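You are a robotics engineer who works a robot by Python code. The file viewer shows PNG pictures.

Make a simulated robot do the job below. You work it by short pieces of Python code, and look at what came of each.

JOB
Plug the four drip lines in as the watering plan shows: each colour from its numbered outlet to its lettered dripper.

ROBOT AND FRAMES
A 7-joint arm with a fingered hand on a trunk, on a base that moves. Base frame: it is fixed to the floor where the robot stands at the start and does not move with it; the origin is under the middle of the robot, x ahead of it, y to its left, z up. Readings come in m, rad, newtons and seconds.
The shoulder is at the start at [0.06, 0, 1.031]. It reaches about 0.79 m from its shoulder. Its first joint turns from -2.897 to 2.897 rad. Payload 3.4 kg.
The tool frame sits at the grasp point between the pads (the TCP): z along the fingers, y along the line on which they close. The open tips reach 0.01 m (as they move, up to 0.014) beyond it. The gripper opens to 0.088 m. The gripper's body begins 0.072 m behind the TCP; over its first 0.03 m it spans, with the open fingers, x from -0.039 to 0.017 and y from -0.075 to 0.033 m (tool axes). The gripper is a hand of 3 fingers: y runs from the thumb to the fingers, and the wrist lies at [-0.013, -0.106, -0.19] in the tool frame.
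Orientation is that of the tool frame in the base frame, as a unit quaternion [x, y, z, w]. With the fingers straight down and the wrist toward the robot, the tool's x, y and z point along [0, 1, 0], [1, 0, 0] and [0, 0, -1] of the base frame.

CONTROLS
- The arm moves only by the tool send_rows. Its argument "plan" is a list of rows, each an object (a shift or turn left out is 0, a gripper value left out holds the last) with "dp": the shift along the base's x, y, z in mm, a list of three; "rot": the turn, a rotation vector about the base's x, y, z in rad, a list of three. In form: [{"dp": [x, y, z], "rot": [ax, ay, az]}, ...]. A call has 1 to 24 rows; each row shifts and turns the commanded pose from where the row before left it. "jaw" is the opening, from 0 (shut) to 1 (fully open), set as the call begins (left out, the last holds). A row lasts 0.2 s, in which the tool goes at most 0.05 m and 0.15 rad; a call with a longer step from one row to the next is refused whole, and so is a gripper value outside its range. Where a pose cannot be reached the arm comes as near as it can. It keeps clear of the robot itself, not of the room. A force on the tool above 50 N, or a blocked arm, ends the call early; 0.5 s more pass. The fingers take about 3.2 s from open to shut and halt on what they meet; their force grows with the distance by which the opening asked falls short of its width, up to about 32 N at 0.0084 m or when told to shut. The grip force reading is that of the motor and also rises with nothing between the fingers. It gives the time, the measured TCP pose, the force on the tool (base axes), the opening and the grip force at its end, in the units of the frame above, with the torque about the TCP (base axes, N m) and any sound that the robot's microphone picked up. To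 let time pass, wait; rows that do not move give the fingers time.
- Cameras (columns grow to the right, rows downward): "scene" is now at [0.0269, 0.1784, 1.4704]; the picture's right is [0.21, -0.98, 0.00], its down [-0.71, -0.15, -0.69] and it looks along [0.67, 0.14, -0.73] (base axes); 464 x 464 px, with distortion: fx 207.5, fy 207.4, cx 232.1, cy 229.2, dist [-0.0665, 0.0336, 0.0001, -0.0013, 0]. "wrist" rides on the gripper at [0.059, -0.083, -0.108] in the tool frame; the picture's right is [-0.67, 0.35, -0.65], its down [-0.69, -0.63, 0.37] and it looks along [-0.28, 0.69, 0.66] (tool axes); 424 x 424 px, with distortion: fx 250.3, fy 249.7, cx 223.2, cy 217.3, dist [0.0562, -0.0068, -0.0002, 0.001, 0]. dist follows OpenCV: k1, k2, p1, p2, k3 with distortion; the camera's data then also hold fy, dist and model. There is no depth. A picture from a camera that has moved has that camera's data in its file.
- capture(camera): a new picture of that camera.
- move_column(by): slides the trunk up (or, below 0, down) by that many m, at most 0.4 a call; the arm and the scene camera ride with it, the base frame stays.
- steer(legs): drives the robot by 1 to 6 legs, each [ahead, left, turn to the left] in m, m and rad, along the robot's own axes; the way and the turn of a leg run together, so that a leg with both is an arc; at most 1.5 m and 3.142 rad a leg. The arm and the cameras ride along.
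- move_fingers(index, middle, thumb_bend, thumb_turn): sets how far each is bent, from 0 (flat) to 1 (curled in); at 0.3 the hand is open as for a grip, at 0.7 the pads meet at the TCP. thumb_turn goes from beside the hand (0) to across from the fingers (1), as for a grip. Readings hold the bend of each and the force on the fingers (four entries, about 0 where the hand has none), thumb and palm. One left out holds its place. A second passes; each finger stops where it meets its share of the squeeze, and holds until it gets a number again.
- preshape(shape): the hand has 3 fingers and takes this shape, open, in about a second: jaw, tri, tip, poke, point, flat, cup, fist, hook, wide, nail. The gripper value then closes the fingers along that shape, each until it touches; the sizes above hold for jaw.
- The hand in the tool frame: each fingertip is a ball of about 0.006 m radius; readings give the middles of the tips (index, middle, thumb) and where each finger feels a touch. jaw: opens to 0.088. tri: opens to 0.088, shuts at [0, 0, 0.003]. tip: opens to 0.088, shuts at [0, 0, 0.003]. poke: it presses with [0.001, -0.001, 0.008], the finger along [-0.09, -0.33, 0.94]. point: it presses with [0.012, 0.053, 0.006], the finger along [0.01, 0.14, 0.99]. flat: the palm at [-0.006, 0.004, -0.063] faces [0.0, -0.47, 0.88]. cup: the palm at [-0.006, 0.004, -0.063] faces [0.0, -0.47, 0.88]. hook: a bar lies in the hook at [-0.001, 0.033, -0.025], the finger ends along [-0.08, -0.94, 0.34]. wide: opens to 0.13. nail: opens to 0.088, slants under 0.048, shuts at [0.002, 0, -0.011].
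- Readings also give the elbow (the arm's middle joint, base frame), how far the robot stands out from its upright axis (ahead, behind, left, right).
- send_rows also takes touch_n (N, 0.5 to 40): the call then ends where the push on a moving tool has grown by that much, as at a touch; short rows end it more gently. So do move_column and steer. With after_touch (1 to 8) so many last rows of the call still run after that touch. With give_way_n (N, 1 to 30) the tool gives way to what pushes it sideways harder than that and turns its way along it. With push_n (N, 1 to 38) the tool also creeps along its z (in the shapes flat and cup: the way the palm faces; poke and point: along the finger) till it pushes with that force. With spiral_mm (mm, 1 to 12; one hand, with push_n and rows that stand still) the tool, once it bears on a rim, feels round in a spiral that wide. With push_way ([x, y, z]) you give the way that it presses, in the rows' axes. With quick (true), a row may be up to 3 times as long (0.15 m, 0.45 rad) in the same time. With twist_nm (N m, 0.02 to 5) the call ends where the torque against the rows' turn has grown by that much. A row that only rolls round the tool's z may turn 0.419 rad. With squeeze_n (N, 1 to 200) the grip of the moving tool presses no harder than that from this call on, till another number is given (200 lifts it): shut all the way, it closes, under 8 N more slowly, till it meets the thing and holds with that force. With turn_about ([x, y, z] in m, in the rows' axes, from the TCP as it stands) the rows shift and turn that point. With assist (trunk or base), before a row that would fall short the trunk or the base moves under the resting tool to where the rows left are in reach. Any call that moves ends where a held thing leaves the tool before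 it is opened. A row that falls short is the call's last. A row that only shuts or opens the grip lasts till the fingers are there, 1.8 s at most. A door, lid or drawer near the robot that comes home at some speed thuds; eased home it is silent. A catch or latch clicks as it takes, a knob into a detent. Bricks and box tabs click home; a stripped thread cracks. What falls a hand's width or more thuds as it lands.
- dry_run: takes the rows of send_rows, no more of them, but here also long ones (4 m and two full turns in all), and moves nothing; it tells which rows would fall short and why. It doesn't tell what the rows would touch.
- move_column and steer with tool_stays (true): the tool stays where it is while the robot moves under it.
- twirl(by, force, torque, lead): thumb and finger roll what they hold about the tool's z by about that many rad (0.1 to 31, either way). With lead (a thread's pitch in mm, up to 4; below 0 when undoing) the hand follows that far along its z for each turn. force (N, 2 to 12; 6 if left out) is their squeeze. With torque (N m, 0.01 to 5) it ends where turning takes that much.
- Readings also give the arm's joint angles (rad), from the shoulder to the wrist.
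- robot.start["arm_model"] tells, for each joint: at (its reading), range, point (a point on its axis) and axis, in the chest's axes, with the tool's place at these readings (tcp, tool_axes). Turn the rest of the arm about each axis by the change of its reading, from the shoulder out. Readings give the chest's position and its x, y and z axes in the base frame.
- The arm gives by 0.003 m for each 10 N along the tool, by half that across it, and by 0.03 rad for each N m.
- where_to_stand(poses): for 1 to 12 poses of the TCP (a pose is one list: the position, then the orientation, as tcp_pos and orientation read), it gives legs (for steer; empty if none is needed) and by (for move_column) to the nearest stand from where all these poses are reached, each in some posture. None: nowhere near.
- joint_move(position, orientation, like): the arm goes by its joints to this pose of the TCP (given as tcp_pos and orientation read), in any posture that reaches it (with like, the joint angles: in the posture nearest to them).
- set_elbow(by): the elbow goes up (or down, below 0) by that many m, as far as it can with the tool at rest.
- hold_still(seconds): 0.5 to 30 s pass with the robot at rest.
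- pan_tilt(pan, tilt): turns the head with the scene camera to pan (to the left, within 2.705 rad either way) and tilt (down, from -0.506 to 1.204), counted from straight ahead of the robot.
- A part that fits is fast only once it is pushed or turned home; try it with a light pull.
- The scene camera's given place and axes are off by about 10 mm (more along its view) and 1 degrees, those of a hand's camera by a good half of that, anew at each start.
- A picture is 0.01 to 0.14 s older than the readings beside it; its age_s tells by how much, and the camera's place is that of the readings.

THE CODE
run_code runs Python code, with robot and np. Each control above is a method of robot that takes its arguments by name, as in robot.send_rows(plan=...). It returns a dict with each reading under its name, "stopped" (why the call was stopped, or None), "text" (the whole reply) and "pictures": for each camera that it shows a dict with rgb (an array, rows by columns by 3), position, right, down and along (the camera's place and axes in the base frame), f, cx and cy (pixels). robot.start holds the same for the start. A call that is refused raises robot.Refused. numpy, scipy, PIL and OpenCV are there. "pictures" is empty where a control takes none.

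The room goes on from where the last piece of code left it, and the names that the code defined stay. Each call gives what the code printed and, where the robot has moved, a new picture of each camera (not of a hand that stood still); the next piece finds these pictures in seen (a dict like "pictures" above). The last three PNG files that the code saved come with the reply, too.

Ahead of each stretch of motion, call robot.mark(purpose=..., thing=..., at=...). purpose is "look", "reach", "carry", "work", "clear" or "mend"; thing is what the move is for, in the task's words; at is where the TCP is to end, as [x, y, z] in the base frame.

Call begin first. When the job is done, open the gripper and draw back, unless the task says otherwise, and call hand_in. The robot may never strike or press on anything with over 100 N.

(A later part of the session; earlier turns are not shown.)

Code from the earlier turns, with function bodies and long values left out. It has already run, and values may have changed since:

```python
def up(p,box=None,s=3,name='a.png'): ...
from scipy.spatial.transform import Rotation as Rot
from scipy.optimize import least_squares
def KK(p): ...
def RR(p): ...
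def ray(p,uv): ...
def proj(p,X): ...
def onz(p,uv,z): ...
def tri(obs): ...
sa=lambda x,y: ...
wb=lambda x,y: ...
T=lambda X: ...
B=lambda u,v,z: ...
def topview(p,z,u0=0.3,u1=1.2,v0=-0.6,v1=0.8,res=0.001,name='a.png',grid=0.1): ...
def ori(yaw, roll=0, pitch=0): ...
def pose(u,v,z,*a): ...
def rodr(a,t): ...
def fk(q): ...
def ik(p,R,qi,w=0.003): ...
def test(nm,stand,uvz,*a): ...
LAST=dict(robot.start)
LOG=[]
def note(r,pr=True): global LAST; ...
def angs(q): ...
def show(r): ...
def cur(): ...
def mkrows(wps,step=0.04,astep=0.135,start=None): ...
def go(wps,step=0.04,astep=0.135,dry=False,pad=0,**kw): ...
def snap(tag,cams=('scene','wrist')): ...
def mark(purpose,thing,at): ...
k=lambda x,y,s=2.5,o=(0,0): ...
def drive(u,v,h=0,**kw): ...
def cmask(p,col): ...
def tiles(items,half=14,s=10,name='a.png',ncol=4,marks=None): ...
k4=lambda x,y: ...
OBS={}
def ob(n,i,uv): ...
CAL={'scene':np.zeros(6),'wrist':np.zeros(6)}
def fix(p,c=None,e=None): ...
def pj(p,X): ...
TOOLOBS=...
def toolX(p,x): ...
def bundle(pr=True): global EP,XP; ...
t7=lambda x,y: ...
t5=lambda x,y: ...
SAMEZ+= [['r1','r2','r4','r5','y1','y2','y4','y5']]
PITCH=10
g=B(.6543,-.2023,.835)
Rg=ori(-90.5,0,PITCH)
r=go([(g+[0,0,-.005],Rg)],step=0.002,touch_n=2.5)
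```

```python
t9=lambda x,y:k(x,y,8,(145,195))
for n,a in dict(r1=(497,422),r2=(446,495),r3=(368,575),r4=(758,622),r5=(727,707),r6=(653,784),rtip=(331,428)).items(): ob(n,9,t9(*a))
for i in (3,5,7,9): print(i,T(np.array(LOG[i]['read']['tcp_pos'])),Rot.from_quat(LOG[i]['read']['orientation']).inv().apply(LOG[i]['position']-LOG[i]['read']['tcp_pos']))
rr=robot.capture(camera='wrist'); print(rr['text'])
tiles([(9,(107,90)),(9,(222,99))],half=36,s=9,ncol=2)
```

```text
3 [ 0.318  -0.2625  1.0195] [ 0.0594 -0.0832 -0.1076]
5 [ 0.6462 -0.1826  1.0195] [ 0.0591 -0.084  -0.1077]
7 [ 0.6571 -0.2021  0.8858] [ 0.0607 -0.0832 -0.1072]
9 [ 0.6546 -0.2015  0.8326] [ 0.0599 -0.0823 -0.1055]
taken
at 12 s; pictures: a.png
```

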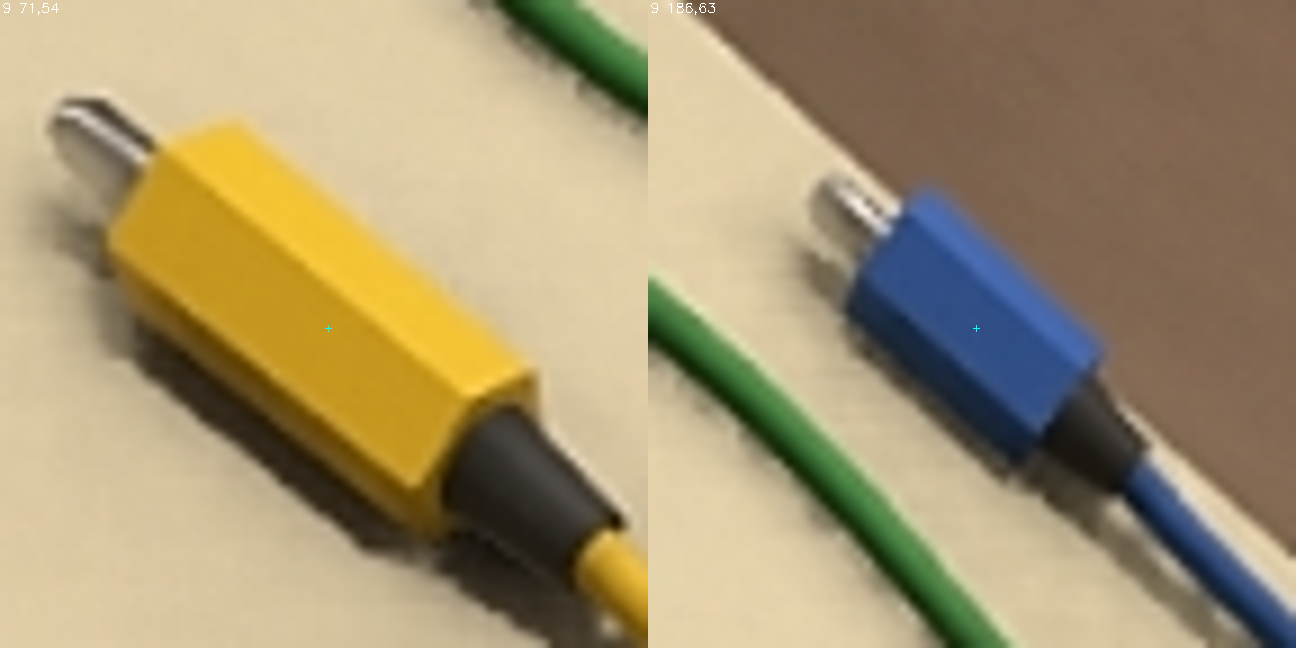

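```python
t9=lambda x,y:k(x,y,9,(71,54))
for n,a in dict(y1=(236,118),y2=(163,141),y3=(106,241),y4=(535,371),y5=(471,398),y6=(413,491),ytip=(68,118),yboot=(600,552)).items(): ob(n,9,t9(*a))
ob('bR',9,k(975-648,326,9,(186,63)))
for i in (0,2,4,6,8): print(i,LOG[i]['position'],LOG[i]['along'])
print(seen['wrist']['position'],LOG[9]['position'],rr['pictures']['wrist']['position'],LAST['pictures'].keys())
for i in (1,3,5,7,9): print(i,Rot.from_quat(LOG[i]['read']['orientation']).inv().apply(LOG[i]['along']),Rot.from_quat(LOG[i]['read']['orientation']).inv().apply(LOG[i]['right']))
bundle(['r1','r2','r3','r4','r5','r6','rtip','y3','h4'])
def intool(i,X):
    p=LOG[i]; q=fix(p,None,EP.get(i)); xc=(X-q['position'])@RR(q); q0_=fix(p); Xw=q0_['position']+RR(q0_)@xc
    Rt=Rot.from_quat(p['read']['orientation']); return Rt.inv().apply(Xw-p['position'])+[.059,-.083,-.108]
for n in ['r1','r2','r3','r4','r5','r6','rtip']: print(n,Rot.from_rotvec([0,np.radians(10),0]).apply(intool(9,XP[n])))
```

```text
0 [0.0269 0.1784 1.4704] [ 0.6709  0.1422 -0.7278]
2 [0.0281 0.1776 1.4711] [ 0.6703  0.1426 -0.7282]
4 [0.2067 0.1983 1.4711] [ 0.5439  0.4177 -0.7279]
6 [0.2075 0.1986 1.4711] [ 0.5436  0.4172 -0.7283]
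8 [0.2075 0.1987 1.4711] [ 0.5437  0.4171 -0.7283]
[0.7711 0.0844 0.9468] [0.7711 0.0844 0.9468] [0.7711 0.0844 0.9468] dict_keys([])
1 [-0.2844  0.6945  0.6611] [-0.6705  0.3487 -0.6548]
3 [-0.2832  0.693   0.663 ] [-0.6713  0.3505 -0.6531]
5 [-0.2847  0.6945  0.6608] [-0.671   0.3479 -0.6547]
7 [-0.2845  0.693   0.6624] [-0.6688  0.3516 -0.6551]
9 [-0.2838  0.6949  0.6607] [-0.67    0.3492 -0.6551]
0 rms 0.23 [ 0.1 -0.  -0.  -0.2  1.  -0.2] []
1 rms 0.18 [-0.  -0.1 -0.   0.4 -0.3 -0.3] []
2 rms 0.24 [-0.  -0.   0.   0.4  0.1  0.2] []
4 rms 0.21 [-0.1  0.1 -0.  -0.  -0.9  0. ] []
5 rms 0.28 [-0.1 -0.5  0.1  1.   0.2  0.6] []
7 rms 0.33 [ 0.1  0.6  0.3 -1.4  0.8  0.8] [('r1', array([1.3, 0.7]))]
9 rms 0.28 [-0.  -0.1 -0.4  0.2 -1.  -1.3] []
tool 3 [0.9249 0.904 ]
tool 3 [0.0545 0.268 ]
{'scene': array([-0.002 ,  0.0045, -0.0082,  0.0089,  0.0117,  0.0019]), 'wrist': array([ 0.0017, -0.0008,  0.0052,  0.0011, -0.0013, -0.0038])} [0.0032 0.0036 0.0036 0.0043 0.004  0.0035 0.0011 0.0011 0.0029 0.0034 0.0034 0.0038]
h4 [ 0.8869 -0.0244  0.8731] [4.9 2.7 4.4]
r1 [ 0.6503 -0.2156  0.8357] [2.  1.  2.2]
r2 [ 0.6574 -0.2157  0.8358] [2.  1.  2.2]
r3 [ 0.6617 -0.216   0.8294] [2.  1.  2.2]
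r4 [ 0.6506 -0.1916  0.8359] [2.  1.  2.2]
r5 [ 0.658  -0.1916  0.8359] [2.  1.  2.2]
r6 [ 0.6621 -0.1917  0.8296] [2.  1.  2.2]
rtip [ 0.6542 -0.2234  0.8296] [2.  1.  2.2]
y3 [ 0.5997 -0.3324  0.8296] [2.  1.2 2.2]
r1 [ 0.0127  0.0037 -0.0051]
r2 [ 0.0127 -0.0034 -0.0051]
r3 [ 0.0129 -0.0077  0.0012]
r4 [-0.0114  0.0037 -0.0053]
r5 [-0.0115 -0.0037 -0.0053]
r6 [-0.0115 -0.0079  0.001 ]
rtip [ 0.0204 -0.0003  0.001 ]
at 12 s; pictures: none, as the robot has not moved
```

```python
RTC=np.array([[-0.6703,0.3498,-0.6546],[0,0,0],[-0.2841,0.694,0.6616]]); RTC[1]=np.cross(RTC[2],RTC[0]); u_,_,v_=np.linalg.svd(RTC.T); RTC=u_@v_; PTC=np.array([0.059,-0.083,-0.108])
def toolcam(c=None):
    p=dict(LOG[1]); p['position']=PTC; p['right'],p['down'],p['along']=RTC.T; return fix(p,c)
def circ(tc,x,rad=0.006,n=24):
    d=x-tc['position']; d/=np.linalg.norm(d); a=np.cross(d,[1,0,0]); a/=np.linalg.norm(a); b=np.cross(d,a); t=np.linspace(0,2*np.pi,n,endpoint=False)[:,None]
    return list(pj(tc,x+rad*(np.cos(t)*a+np.sin(t)*b)))+list(pj(tc,x))
tips={1:[[0.005,0.049,0.002],[-0.009,0.05,0.003],[0,-0.05,0.001]],9:[[0.005,0.0228,0.003],[-0.009,0.0228,0.003],[0,-0.0235,0.003]]}
tc=toolcam(); it=[];mk=[]
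for i in tips:
    for x in tips[i]:
        it.append((i,pj(tc,np.array(x))[0])); mk.append(circ(tc,np.array(x)))
tiles(it,half=18,s=12,ncol=3,marks=mk)
```

```text
at 12 s; pictures: a.png
```

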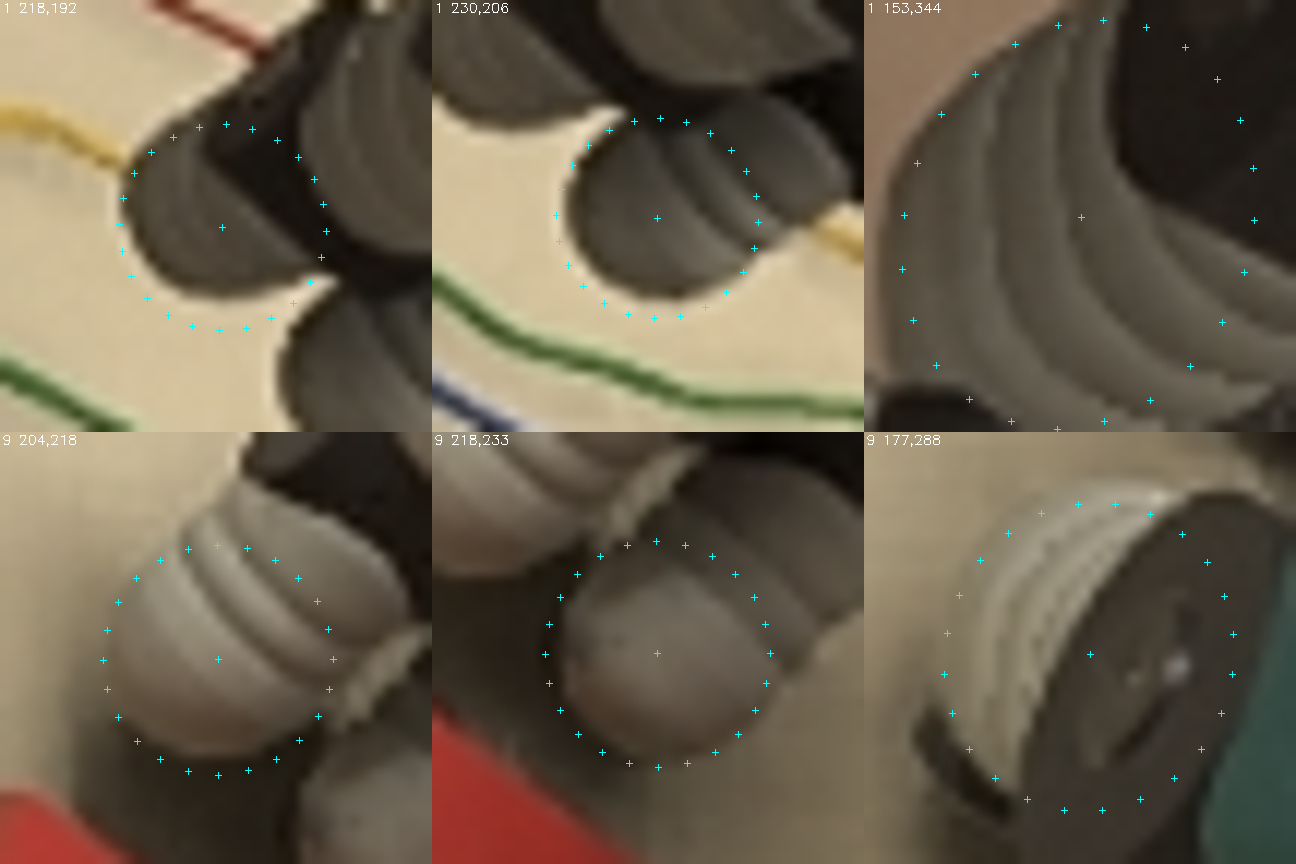

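```python
def rows(plan,**kw):
    r=robot.send_rows(plan=[{'dp':[float(x) for x in B(*d[:3])],'rot':[float(x) for x in (B(*d[3:]) if len(d)>3 else (0,0,0))]} for d in plan],**kw)
    for l in r['text'].split('\n'):
        if l.split(':')[0] not in robot.start and 'joints allow' not in l: print('  >>',l)
    return note(r)
r=rows([(-1,1.2,0.7)]+[(0,0,0)]*5,jaw=0,squeeze_n=20)
s,w=snap('closed rR')
print(r['fingertips'],r['bend'])
tiles([(len(LOG)-1,(215,265))],half=70,s=8,ncol=1)
```

```text
>> mean force: [-0.54, -0.24, 2.12]
  >> touch: [[0.0039, 0.004, 0.0048], [-0.0095, 0.0061, 0.0041], [0.0002, -0.0105, 0.0044]]
t 13.8 stop None | tcp uvz [ 0.6542 -0.2     0.832 ] yaw,roll,pitch [-90.7  -0.1  10.1] F [ 0.8 -0.1  3.4] w 0.0098 g 4.7 ff [5.1, 0.6, 0.0, 0.1, 5.7, 0.0]
   q [-0.391, 0.949, -0.806, 1.532, 0.291, 1.494, 2.749] elb [ 0.523 -0.015  1.165] base [ 0.2458 -0.0828] 1.0 chest z 1.0315
log closed rR [10, 11]
[[0.0055, 0.0061, 0.0032], [-0.0089, 0.0098, 0.004], [-0.0002, -0.0141, 0.0015]] [0.69, 0.67, 0.63, 1.0]
at 14 s; pictures: scene, wrist, a.png
```

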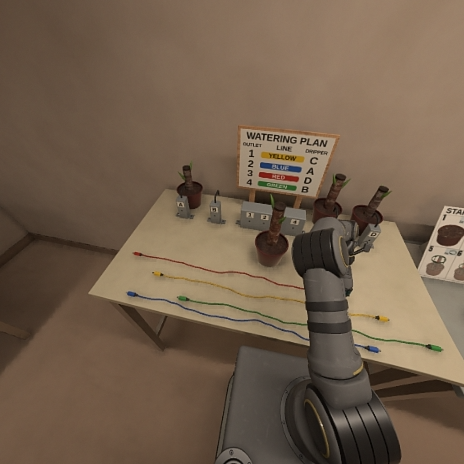

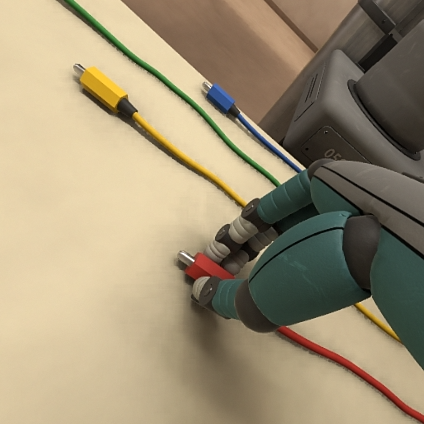

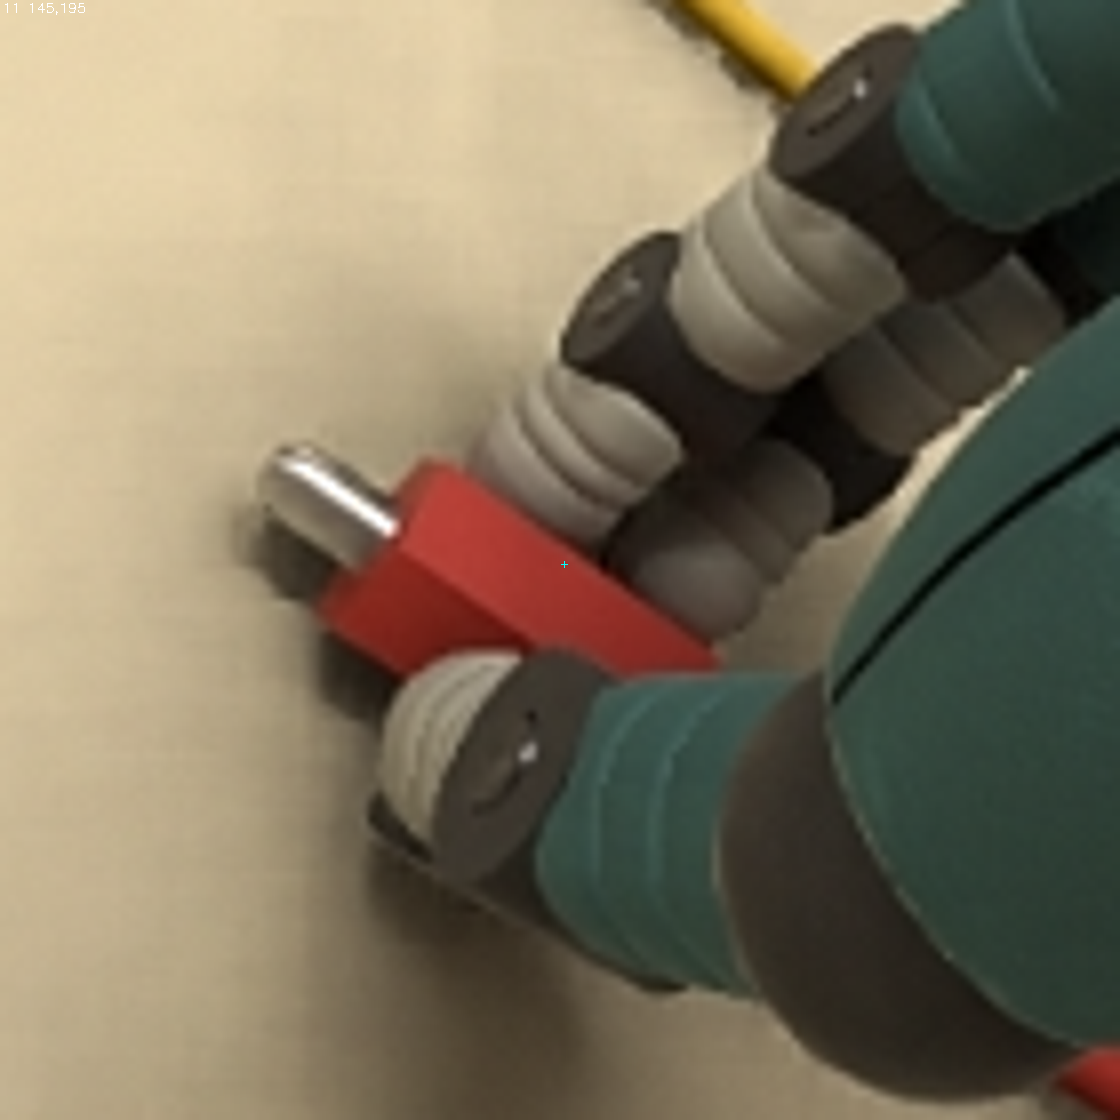

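```python
r=rows([(0,0,0)]*3)
print(r['fingertips'],r['bend'])
if r['grasp_force']>3 and r['gripper_width']>0.005:
    mark('carry','red line, right plug to dripper D',B(.875,-.325,.876))
    r=rows([(0,0,4),(0,0,8),(0,0,12),(0,0,14),(0,0,10)])
s,w=snap('lift rR')
print(r['fingertips'],r['bend'])
tiles([(len(LOG)-1,(215,265))],half=70,s=8,ncol=1)
```

```text
>> mean force: [0.56, 0.35, 2.78]
  >> touch: [[0.004, 0.004, 0.0052], [-0.0086, 0.0052, 0.0034], [-0.0001, -0.0101, 0.0048]]
t 14.5 stop None | tcp uvz [ 0.6543 -0.2     0.8321] yaw,roll,pitch [-90.7   0.   10.1] F [0.9 0.  3. ] w 0.0093 g 5.0 ff [4.4, 0.8, 0.1, 0.0, 6.0, 0.1]
   q [-0.391, 0.949, -0.806, 1.534, 0.291, 1.492, 2.749] elb [ 0.523 -0.015  1.165] base [ 0.2458 -0.0828] 1.0 chest z 1.0315
[[0.0055, 0.0061, 0.0032], [-0.0089, 0.0098, 0.004], [0.0001, -0.0137, 0.0035]] [0.69, 0.66, 0.64, 1.0]
  >> touch: [[0.0041, 0.0041, 0.0052], [-0.0093, 0.0053, 0.0048], [-0.001, -0.0093, 0.0046]]
t 16.2 stop None | tcp uvz [ 0.6546 -0.2015  0.8785] yaw,roll,pitch [-90.7  -0.1  10.1] F [-0.5  0.1 -0.2] w 0.0087 g 5.0 ff [3.4, 1.1, 0.0, 0.1, 4.2, 0.0]
   q [-0.417, 0.859, -0.855, 1.522, 0.241, 1.587, 2.738] elb [ 0.508 -0.019  1.186] base [ 0.2458 -0.0828] 1.0 chest z 1.0315
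log lift rR [12, 13]
[[0.005, 0.008, 0.0036], [-0.0089, 0.0098, 0.004], [0.0001, -0.0133, 0.0019]] [0.69, 0.66, 0.64, 1.0]
at 16 s; pictures: scene, wrist, a.png
```

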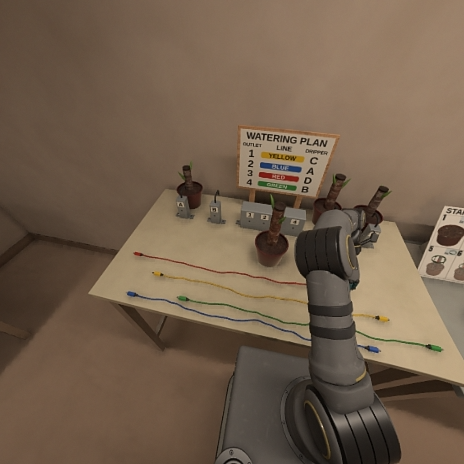

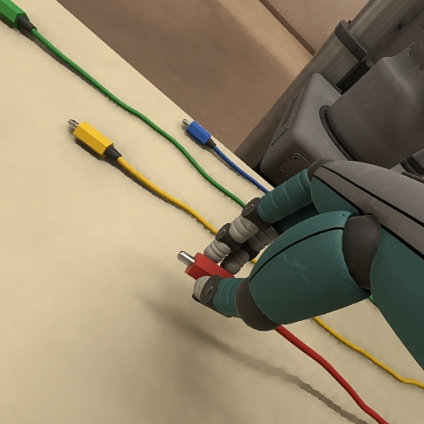

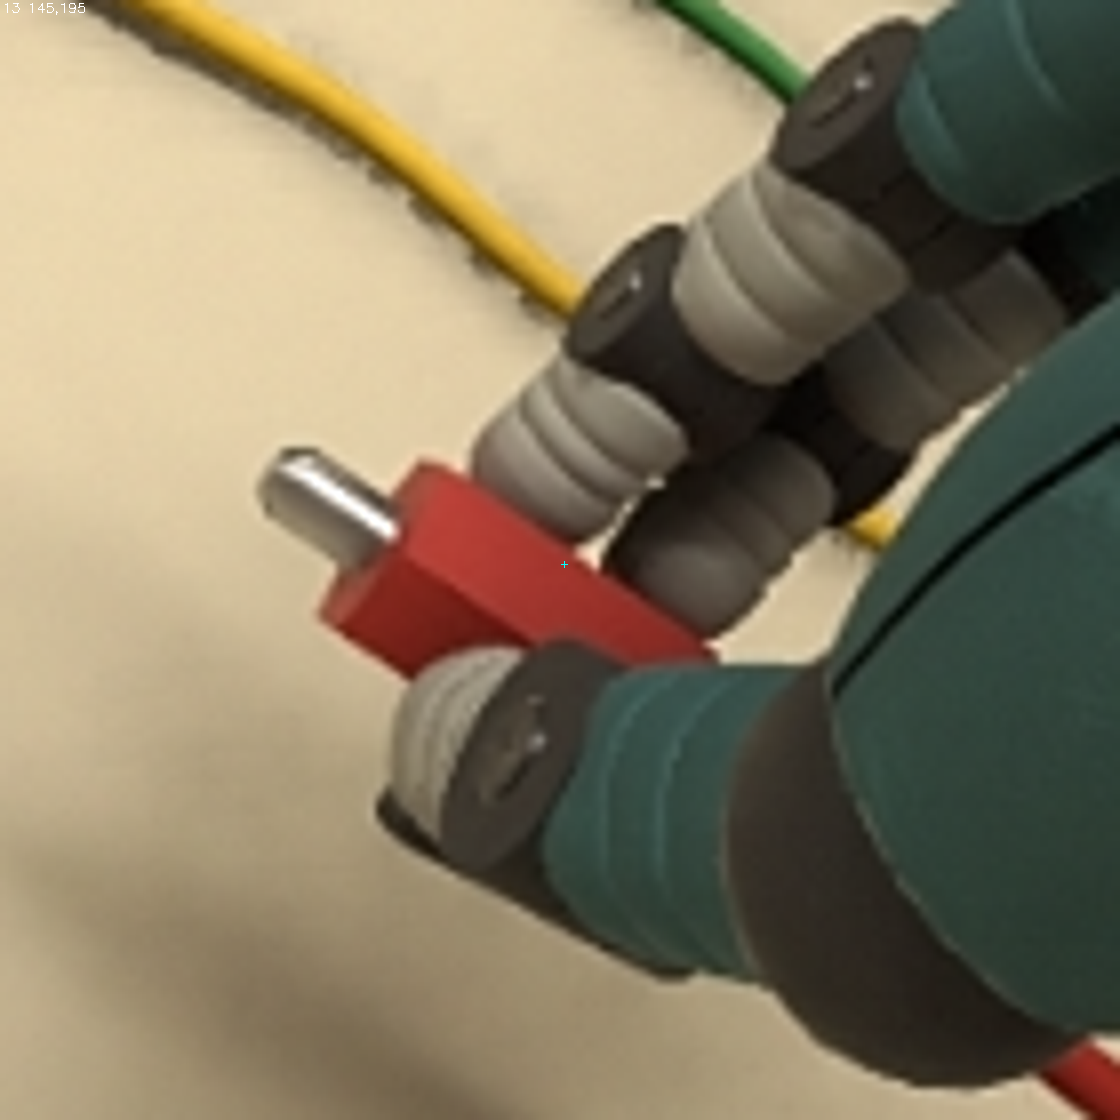

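```python
r=go([(B(.70,-.30,.888),ori(-45,0,PITCH)),(B(.78,-.327,.879),ori(0,0,PITCH))],step=0.025,astep=0.12)
s,w=snap('before D')
up(w,None,2.5,'b.png'); up(s,(100,150,464,380),3.5,'a.png')
```

```text
>> joints allow a turn about the tool's z of: [1.571, -6.283]
  >> stopped in row 6: the held thing left the tool; the commanded pose is now the measured one
t 17.9 stop stopped in row 6: the held thing left the tool; the commanded pose is now the measured one | tcp uvz [ 0.6841 -0.2831  0.888 ] yaw,roll,pitch [-56.2   0.2   9.9] F [-0.1 -0.5  0. ] w 0.0 g 13.0 ff [0.0, 0.0, 0.0, 0.0, 0.1, 0.0]
   q [-0.363, 0.808, -0.857, 1.564, -0.031, 1.258, 2.248] elb [ 0.505 -0.034  1.198] base [ 0.2458 -0.0828] 1.0 chest z 1.0315
log before D [14, 15]
at 18 s; pictures: scene, wrist, b.png, a.png
```

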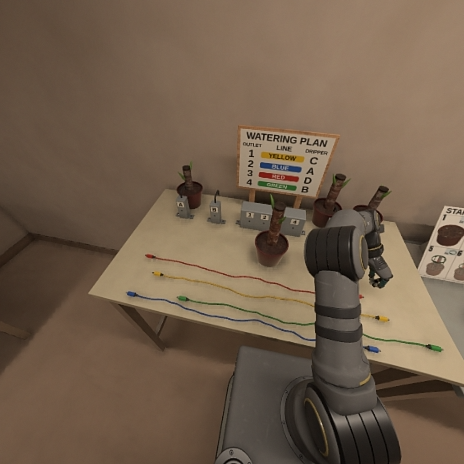

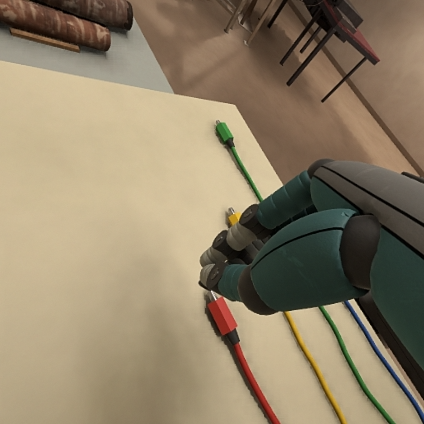

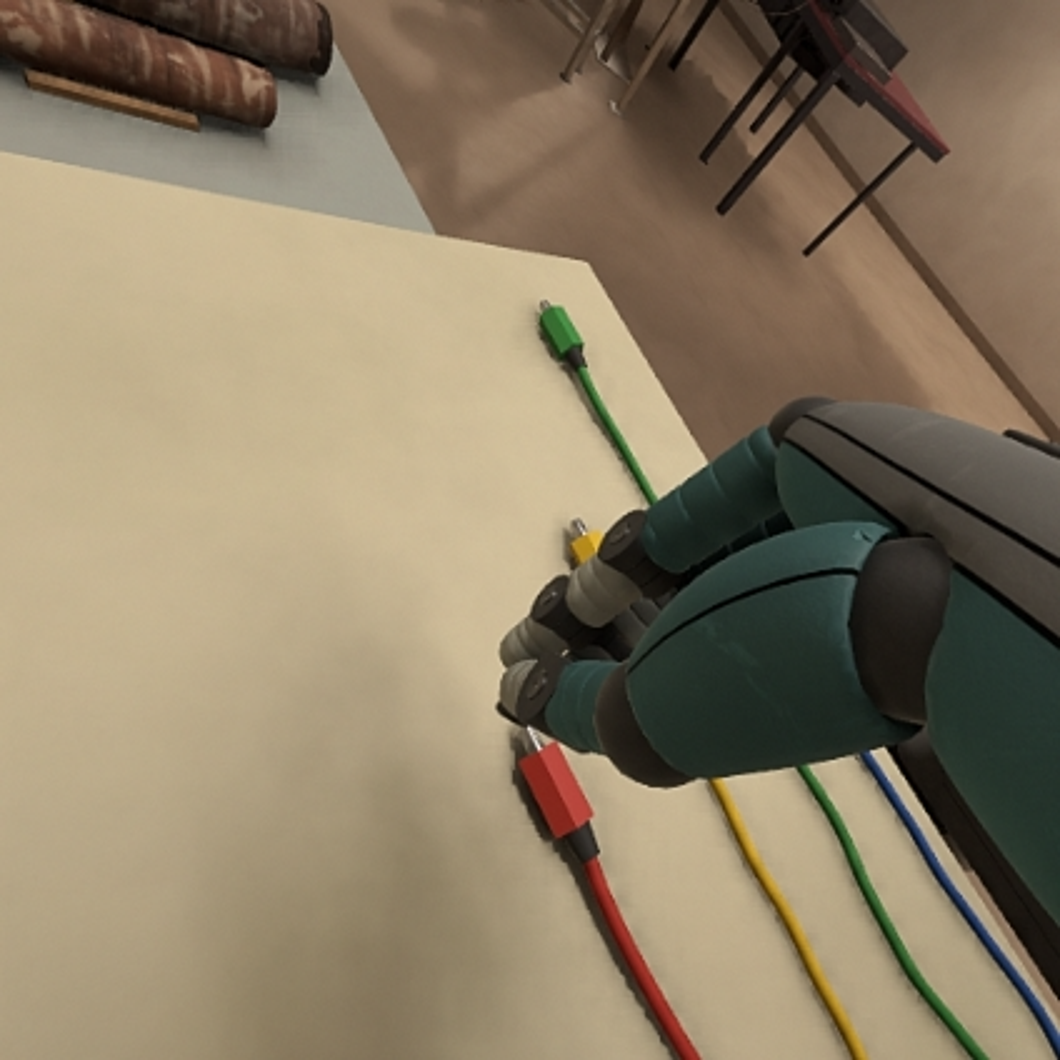

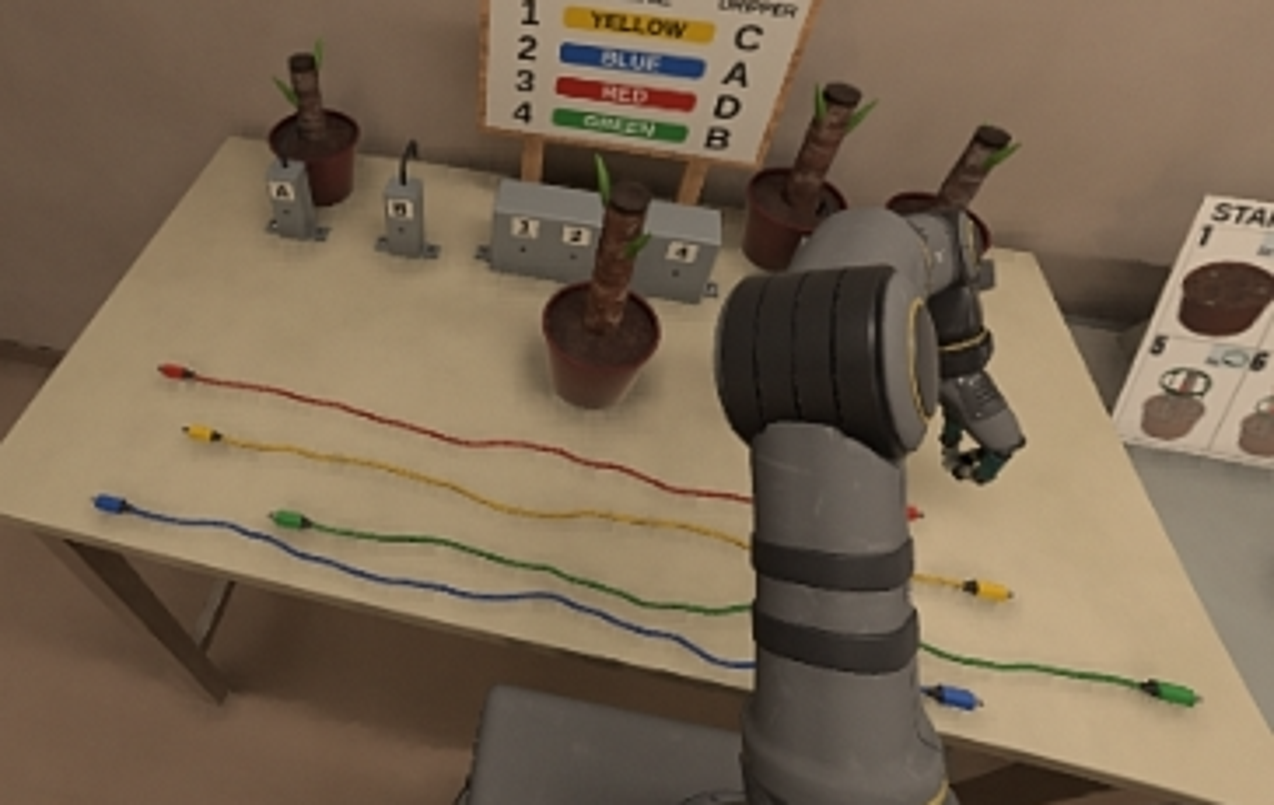

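```python
ob('gR',15,k(561,331)); ob('cFR',15,k(587,261))
tc=toolcam(); it=[];mk=[]
for i,tp in {13:[[0.005,0.008,0.0036],[-0.0089,0.0098,0.004],[0.0001,-0.0133,0.003]],15:[[0.005,0.006,0.003],[-0.009,0.006,0.003],[0,-0.007,0.003]]}.items():
    it.append((i,(212,268))); mk.append(sum([circ(tc,np.array(x)) for x in tp],[]))
it.append((15,(222,316)));mk.append([])
tiles(it,half=40,s=8,ncol=2,marks=mk)
print(LAST['fingertips'],LAST['text'])
```

```text
[[0.0038, 0.0024, 0.0027], [-0.0088, 0.0035, 0.0031], [-0.0002, -0.0041, 0.0015]] time_s: 17.9
tcp_pos: [0.7399, 0.0261, 0.888]
orientation: [0.958, -0.272, 0.083, 0.022]
contact_force: [0.1, -0.5, 0.0]
wrist_torque: [0.02, -0.06, 0.02]
gripper_width: 0.0
grasp_force: 13.0
shape: jaw
bend: [0.7, 0.71, 0.71, 1.0]
finger forces: [0.0, 0.0, 0.0, 0.0, 0.1, 0.0]
fingertips: [[0.0038, 0.0024, 0.0027], [-0.0088, 0.0035, 0.0031], [-0.0002, -0.0041, 0.0015]]
joint angles: [-0.363, 0.808, -0.857, 1.564, -0.031, 1.258, 2.248]
elbow: [0.4741, 0.1785, 1.1978]
joints allow a turn about the tool's z of: [1.571, -6.283]
trunk travel left (down, up): [-0.505, 0.085]
robot x, y, heading: [0.258, 0.0266, 0.445]
stands out: [0.557, 0.275, 0.271, 0.248]
chest position: [0.2579, 0.0277, 1.0315]
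chest axes: [[0.9027, 0.4303, 0.0], [-0.4303, 0.9027, -0.0004], [-0.0002, 0.0004, 1.0]]
head pan, tilt: [0.209, 0.815]
stopped in row 6: the held thing left the tool; the commanded pose is now the measured one
at 18 s; pictures: a.png
```

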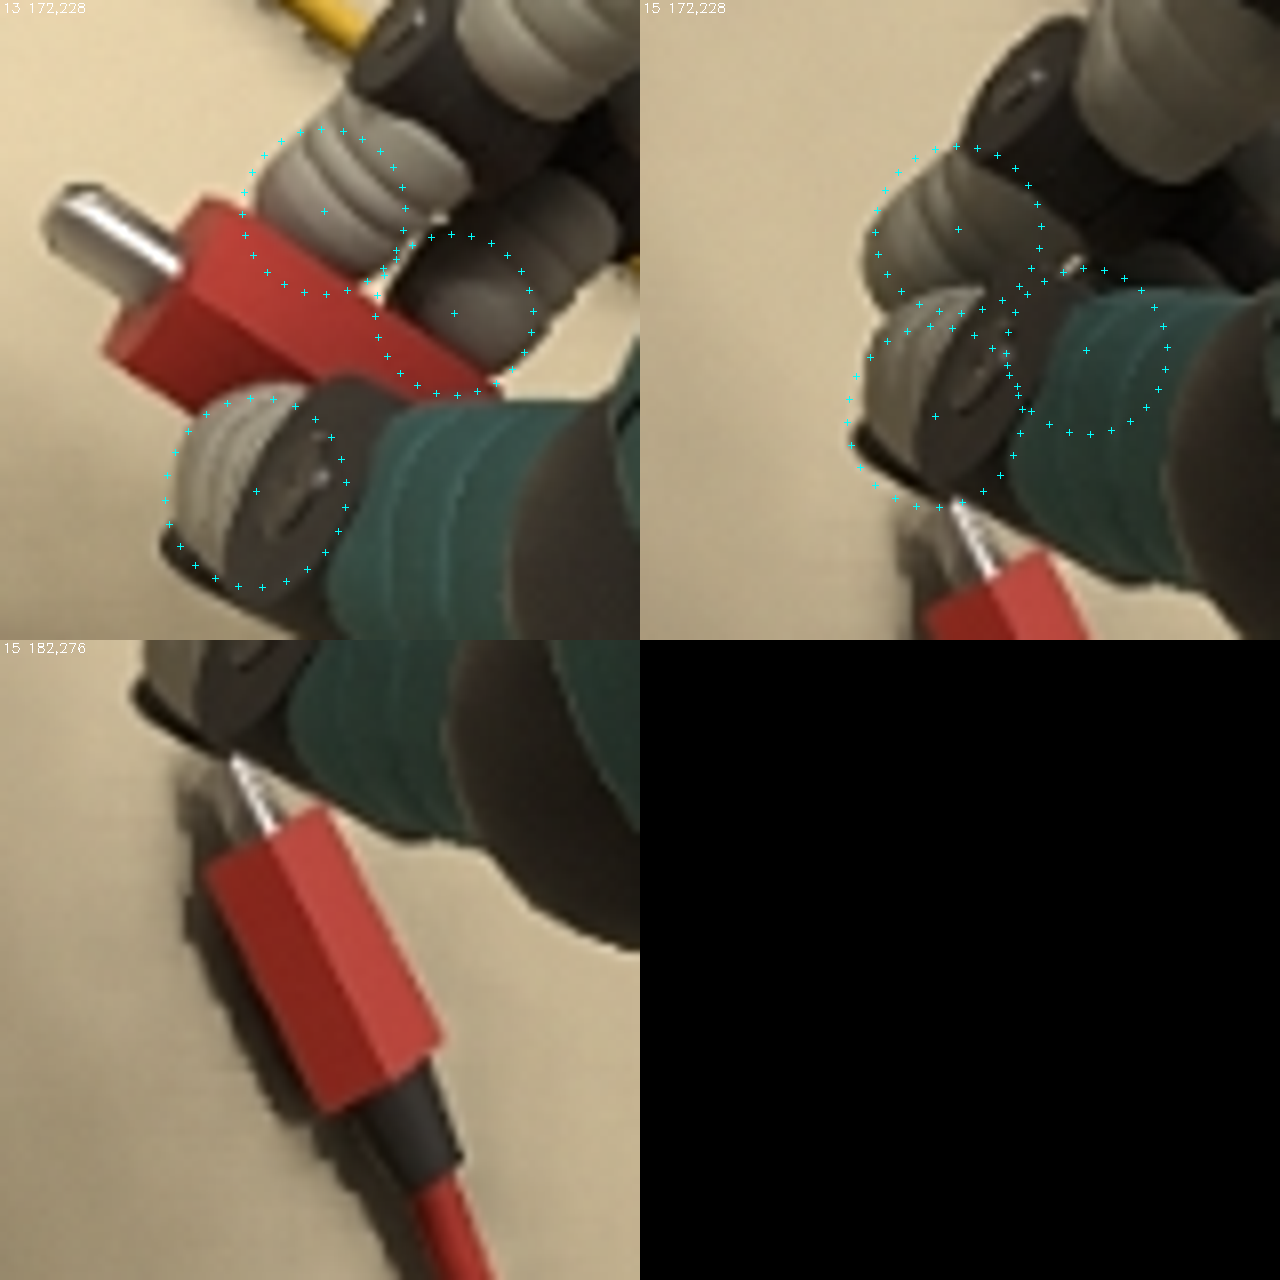

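```python
PM={1:(.012,.00375,-.0065),2:(.012,-.00375,-.0065),3:(.012,-.0075,0),4:(-.012,.00375,-.0065),5:(-.012,-.00375,-.0065),6:(-.012,-.0075,0),'t':(.0198,0,0),'b':(-.022,0,0),7:(.012,-.00375,.0065),0:(.012,.0075,0)}
def pnp_tool(obs,prior=None,c=None):
    tc=toolcam(c); M=np.array([PM[n] for n in obs]); uv=np.array(list(obs.values()))
    def f(x):
        r=[((pj(tc,Rot.from_euler('xyz',x[3:]).apply(M)+x[:3])-uv)/0.4).ravel()]
        if prior: r.append(np.array([(x[i]-m)/s for i,(m,s) in prior.items()]))
        return np.concatenate(r)
    so=least_squares(f,np.zeros(6),x_scale=[.001]*3+[.05]*3); sd=np.sqrt(np.diag(np.linalg.inv(so.jac.T@so.jac)))
    print('centre',(so.x[:3]*1e3).round(1),'rpy',np.degrees(so.x[3:]).round(1),'sd',(sd[:3]*1e3).round(1),np.degrees(sd[3:]).round(1),'rms %.2f'%np.sqrt((so.fun**2).mean())); return so.x
t9=lambda x,y:k(x,y,8,(145,195))
o9={n:OBS['r%d'%n][9] for n in range(1,7)};o9['t']=OBS['rtip'][9]
o11={1:t9(450,461),2:t9(399,540),3:t9(319,620),4:t9(722,657),'t':t9(283,474)}
o13={1:t9(440,463),2:t9(399,548),3:t9(321,620),4:t9(722,656),'t':t9(283,476)}
for o in (o9,o11,o13): pnp_tool(o)
pnp_tool(o11,{1:(-.0028,.0003)});pnp_tool(o13,{1:(-.0024,.0003)})
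p=fix(LOG[9],None,EP[9]); Rt=Rot.from_quat(LOG[9]['read']['orientation'])
for n,z in ((1,.8358),(2,.8358),(3,.8296),(4,.8358),('t',.8296)): print(n,Rot.from_rotvec([0,np.radians(10),0]).apply(intool(9,onz(p,o11[n],z-.0005))))
print(T(LOG[9]['position']),T(LOG[11]['position']),T(LOG[13]['position']))
tiles([(11,(107,90)),(13,(93,140)),(13,(199,133)),(13,(12,12))],half=30,s=9,ncol=2)
```

```text
centre [ 0.8 -1.   0.6] rpy [  2.2 -10.    0.4] sd [0.5 0.6 0.7] [1.8 1.4 1. ] rms 0.98
centre [ 1.6 -4.9  1.8] rpy [  2.1 -10.9  -0.5] sd [0.5 0.8 1. ] [2.2 1.5 1. ] rms 1.31
centre [ 1.3 -4.3  2.6] rpy [ -0.2 -10.9  -1.5] sd [0.5 0.8 1. ] [2.2 1.6 1. ] rms 1.09
centre [ 0.5 -3.1  4.2] rpy [  0.2 -12.1   0. ] sd [0.3 0.3 0.5] [2.1 1.5 1. ] rms 1.49
centre [ 0.3 -2.7  4.7] rpy [ -2.  -11.9  -1.1] sd [0.3 0.3 0.5] [2.1 1.5 1. ] rms 1.25
1 [ 0.0135 -0.0007 -0.0047]
2 [ 0.0138 -0.0081 -0.0047]
3 [ 0.0144 -0.0125  0.0015]
4 [-0.0101 -0.0002 -0.0047]
t [ 0.0216 -0.0053  0.0015]
[ 0.7367 -0.243   0.9468] [ 0.736  -0.2419  0.9477] [ 0.7376 -0.241   0.9943]
at 18 s; pictures: a.png
```

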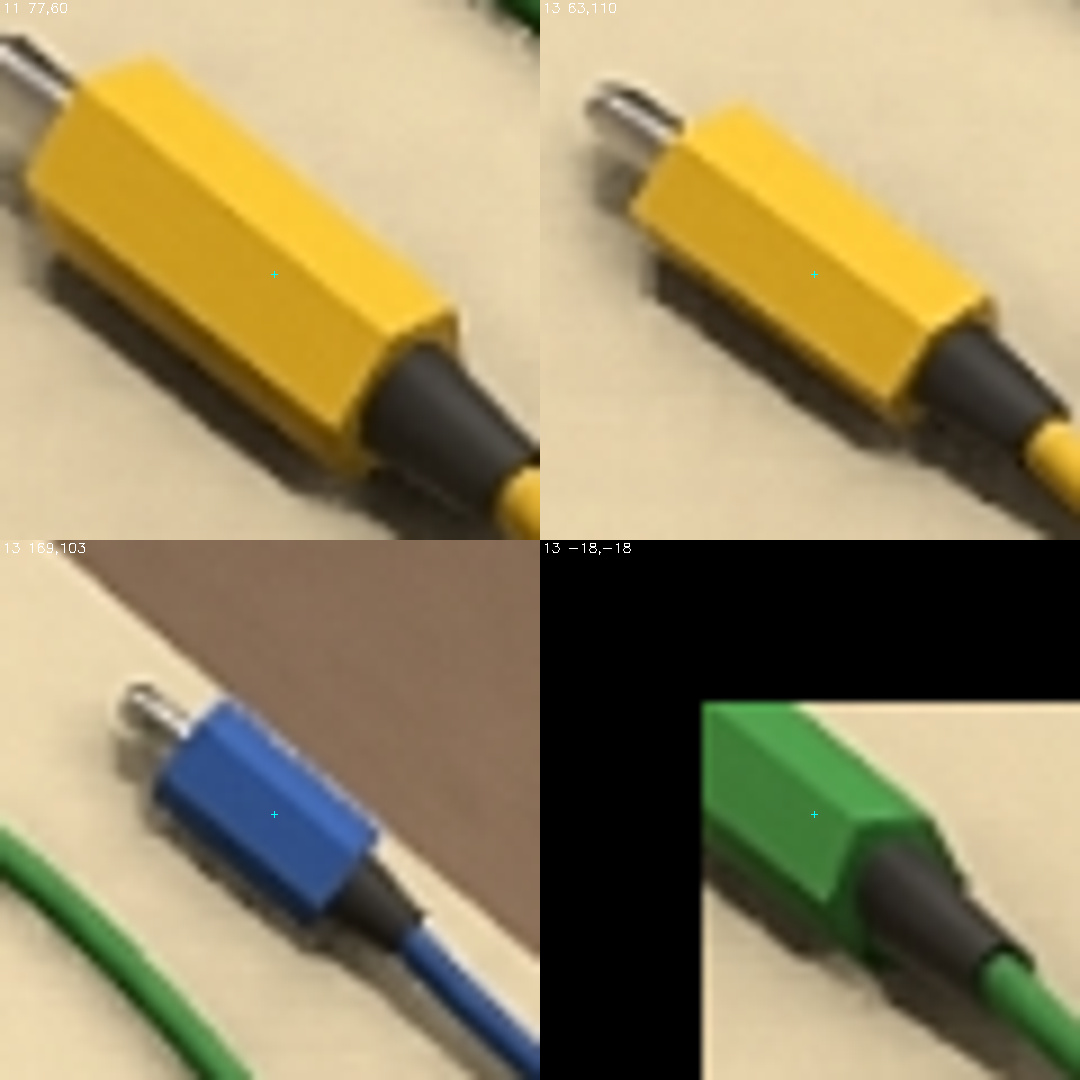

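```python
t_=lambda x,y:k(x-540,y,9,(63,110))
for n,a in dict(y1=(745,100),y2=(692,125),y3=(631,210),y4=(993,296),y5=(933,328),y6=(887,404),ytip=(606,102),yboot=(1046,436)).items(): ob(n,13,t_(*a))
ob('bR',13,k(266,808-540,9,(169,103)))
ZFIX={'yR':(0.8262,0.0012)}
def bundle(pr=True):
    global XP,EP
    names=[n for n in OBS if len(OBS[n])>1]; ims=sorted({i for n in names for i in OBS[n]}); ni=len(ims)
    X0=np.array([XP[n] if n in XP else tri([(fix(LOG[i]),uv) for i,uv in OBS[n].items()])[0] for n in names])
    per={i:([j for j,n in enumerate(names) if i in OBS[n]],np.array([OBS[n][i] for n in names if i in OBS[n]])) for i in ims}
    def f(x,rep=False):
        C={'scene':x[:6],'wrist':x[6:12]};E=x[12:12+6*ni].reshape(-1,6);X=x[12+6*ni:].reshape(-1,3)
        res=[x[:6]/[.007,.007,.012,.012,.012,.012],(x[6:12]-[0,0,.0098,0,0,0])/[.004,.004,.001,.007,.007,.007],(E/[.0009,.0009,.0009,.0018,.0018,.0018]).ravel()]
        for a,i in enumerate(ims):
            d=pj(fix(LOG[i],C[LOG[i]['cam']],E[a]),X[per[i][0]])-per[i][1]; res.append(d.ravel()/0.45)
            if rep: print(i,'rms %.2f'%np.sqrt((d**2).mean()),(E[a]*1000).round(1),[(names[j],dd.round(1)) for j,dd in zip(per[i][0],d) if np.abs(dd).max()>1.0])
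        for i,xt,uv in TOOLOBS:
            d=pj(toolcam(C['wrist']),xt)[0]-uv; res.append(d/1.5)
            if rep: print('tool',i,d)
        for g in SAMEZ:
            z=np.array([X[names.index(n),2] for n in g if n in names]); res.append((z-z.mean())/0.0005)
        for n,(m,s_) in ZFIX.items(): res.append([(X[names.index(n),2]-m)/s_])
        for fn in EXTRA: res.append(np.atleast_1d(fn(lambda n:X[names.index(n)])))
        return np.concatenate(res)
    so=least_squares(f,np.r_[CAL['scene'],CAL['wrist'],np.concatenate([EP.get(i,np.zeros(6)) for i in ims]),X0.ravel()],loss='soft_l1',f_scale=2,x_scale=0.001,ftol=1e-4,max_nfev=25)
    x=so.x; CAL['scene'],CAL['wrist']=x[:6],x[6:12]; sd=np.sqrt(np.diag(np.linalg.inv(so.jac.T@so.jac)))
    XP=dict(zip(names,x[12+6*ni:].reshape(-1,3))); EP=dict(zip(ims,x[12:12+6*ni].reshape(-1,6)))
    if pr:
        f(x,True); print(CAL,sd[:12])
        for n,s_ in zip(names,sd[12+6*ni:].reshape(-1,3)):
            if pr is True or n in pr: print(n,T(XP[n]),(s_*1000).round(1))
EXTRA=[]
bundle(['rR','yR','gR','bR','h4','hC'])
def toolpose(i,e=True):
    q=fix(LOG[i],None,EP.get(i) if e else None); tc=toolcam(); R=RR(q)@RR(tc).T; return q['position']-R@tc['position'],Rot.from_matrix(R)
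for i in (1,5,7,9,13,15): print(i,T(toolpose(i)[0]),T(toolpose(i,False)[0]),T(np.array(LOG[i]['read']['tcp_pos'])))
def plugfit(i,obs,z=None):
    z=XP['yR'][2] if z is None else z
    p=fix(LOG[i],None,EP.get(i)); M=np.array([PM[n] for n in obs]); uv=np.array(list(obs.values())); c=T(onz(p,uv.mean(0),z)); y0=angs(LOG[i]['read']['orientation'])[0]
    so=least_squares(lambda x:(pj(p,ori(x[2]).apply(M)+B(x[0],x[1],z))-uv).ravel(),[c[0],c[1],y0],x_scale=[.001,.001,1]); print('plug u,v,yaw',so.x,'rms %.2f'%np.sqrt((so.fun**2).mean())); return so.x
t_=lambda x,y:k(x,y-640,8,(182,276))
x=plugfit(15,{1:t_(326,803),2:t_(277,829),3:t_(205,873),4:t_(446,1040),5:t_(393,1078),6:t_(326,1115),'b':t_(438,1176)})
```

```text
0 rms 0.23 [ 0.1 -0.1 -0.  -0.2  0.9 -0.3] []
1 rms 0.18 [-0.1 -0.2 -0.1  0.3 -0.3 -0.3] []
2 rms 0.23 [-0.1 -0.1  0.1  0.4  0.1  0.2] []
4 rms 0.21 [-0.1  0.3 -0.1 -0.  -0.7  0.2] []
5 rms 0.30 [-0.1 -0.9  0.4  0.7 -0.  -0.2] []
7 rms 0.34 [-0.   0.6  0.3 -0.2  0.4  1. ] [('r1', array([1.3, 0.7]))]
9 rms 0.27 [ 0.2 -0.1 -0.8  0.2 -0.6 -1. ] []
13 rms 0.35 [-0.4 -0.1 -0.2 -0.2 -0.4 -0.2] [('y2', array([-1.1,  0.7]))]
15 rms 0.25 [ 0.1  0.6  0.2 -0.9  0.3  0.3] []
tool 3 [0.648  0.2181]
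tool 3 [ 0.1503 -0.0055]
{'scene': array([-0.0017,  0.0067, -0.0039,  0.0076,  0.0122,  0.0031]), 'wrist': array([ 0.0013, -0.0004,  0.0095, -0.0008, -0.0036, -0.0051])} [0.0033 0.0033 0.0025 0.0044 0.0039 0.0033 0.0009 0.0009 0.0009 0.0032 0.0034 0.0038]
hC [ 0.8915 -0.1763  0.8682] [6.3 2.7 3.4]
h4 [ 0.8863 -0.0251  0.8682] [5.  2.5 3.4]
yR [ 0.5908 -0.3202  0.8264] [1.1 1.1 0.9]
gR [ 0.536  -0.4422  0.8266] [1.5 1.6 1.1]
rR [ 0.653  -0.2026  0.8268] [1.  0.9 1.1]
bR [ 0.4932 -0.2696  0.8266] [1.4 1.1 1. ]
1 [0.2597 0.307  1.1521] [0.2596 0.3067 1.1521] [0.2606 0.3102 1.1527]
5 [ 0.6465 -0.1833  1.0193] [ 0.6472 -0.1825  1.0193] [ 0.6462 -0.1826  1.0195]
7 [ 0.6576 -0.2032  0.8845] [ 0.6575 -0.2036  0.8849] [ 0.6571 -0.2021  0.8858]
9 [ 0.6541 -0.2029  0.8311] [ 0.6537 -0.2028  0.8305] [ 0.6546 -0.2015  0.8326]
13 [ 0.655  -0.2012  0.8778] [ 0.6547 -0.2008  0.8779] [ 0.6546 -0.2015  0.8785]
15 [ 0.6829 -0.2834  0.8871] [ 0.683  -0.284   0.8875] [ 0.6841 -0.2831  0.888 ]
plug u,v,yaw [  0.6521  -0.2564 -87.5509] rms 0.40
at 18 s; pictures: none, as the robot has not moved
```

```python
ZT=0.820
def cur():
    p=dict(robot.capture(camera='wrist')['pictures']['wrist']); p['cam']='wrist'; q=fix(p); tc=toolcam(); R=RR(q)@RR(tc).T
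    return q['position']-R@tc['position'],Rot.from_matrix(R)
def gpose(x,a=0.002,y=-0.0015,pitch=0):
    R=ori(x[2]); return B(x[0],x[1],ZT+0.010)-R.apply([a,y,0]),ori(x[2],0,pitch)
g,Rg=gpose(x)
mark('mend','red line, right plug',g)
r=go([(g+[0,0,.035],Rg),(g+[0,0,.005],Rg)],step=0.012,astep=0.1,jaw=0.36)
print(T(cur()[0]),T(g))
r=rows([(0,0,0)]*5,push_n=4)
s,w=snap('at rR 2'); print(T(cur()[0]),r['fingertips'])
tiles([(len(LOG)-1,(215,265))],half=70,s=8,ncol=1)
```

```text
>> joints allow a turn about the tool's z of: [1.047, -6.283]
t 20.4 stop None | tcp uvz [ 0.6504 -0.2532  0.8363] yaw,roll,pitch [-87.4  -0.    0. ] F [-0.   0.1 -0.2] w 0.0296 g 0.0 ff [0.0, 0.1, 0.0, 0.0, 0.0, 0.0]
   q [-0.178, 0.958, -0.778, 1.445, 0.286, 1.532, 2.484] elb [ 0.533 -0.06   1.162] base [ 0.2458 -0.0828] 1.0 chest z 1.0304
[ 0.649  -0.2542  0.8349] [ 0.6505 -0.2544  0.83  ]
  >> mean force: [0.36, -0.06, 0.42]
  >> touch: [[0.009, 0.0237, 0.0097], -, -]
t 22.1 stop None | tcp uvz [ 0.6506 -0.2505  0.8307] yaw,roll,pitch [-87.4   0.1  -0.1] F [ 0.2 -0.6  0.5] w 0.0316 g 0.1 ff [0.7, 0.0, 0.1, 0.0, 0.1, 0.1]
   q [-0.176, 0.969, -0.773, 1.449, 0.293, 1.518, 2.485] elb [ 0.536 -0.062  1.162] base [ 0.2458 -0.0828] 1.0 chest z 1.0304
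log at rR 2 [16, 17]
[ 0.6499 -0.2538  0.8311] [[0.0052, 0.0218, 0.0044], [-0.0085, 0.0219, 0.0028], [0.0009, -0.023, 0.0019]]
at 22 s; pictures: scene, wrist, a.png
```

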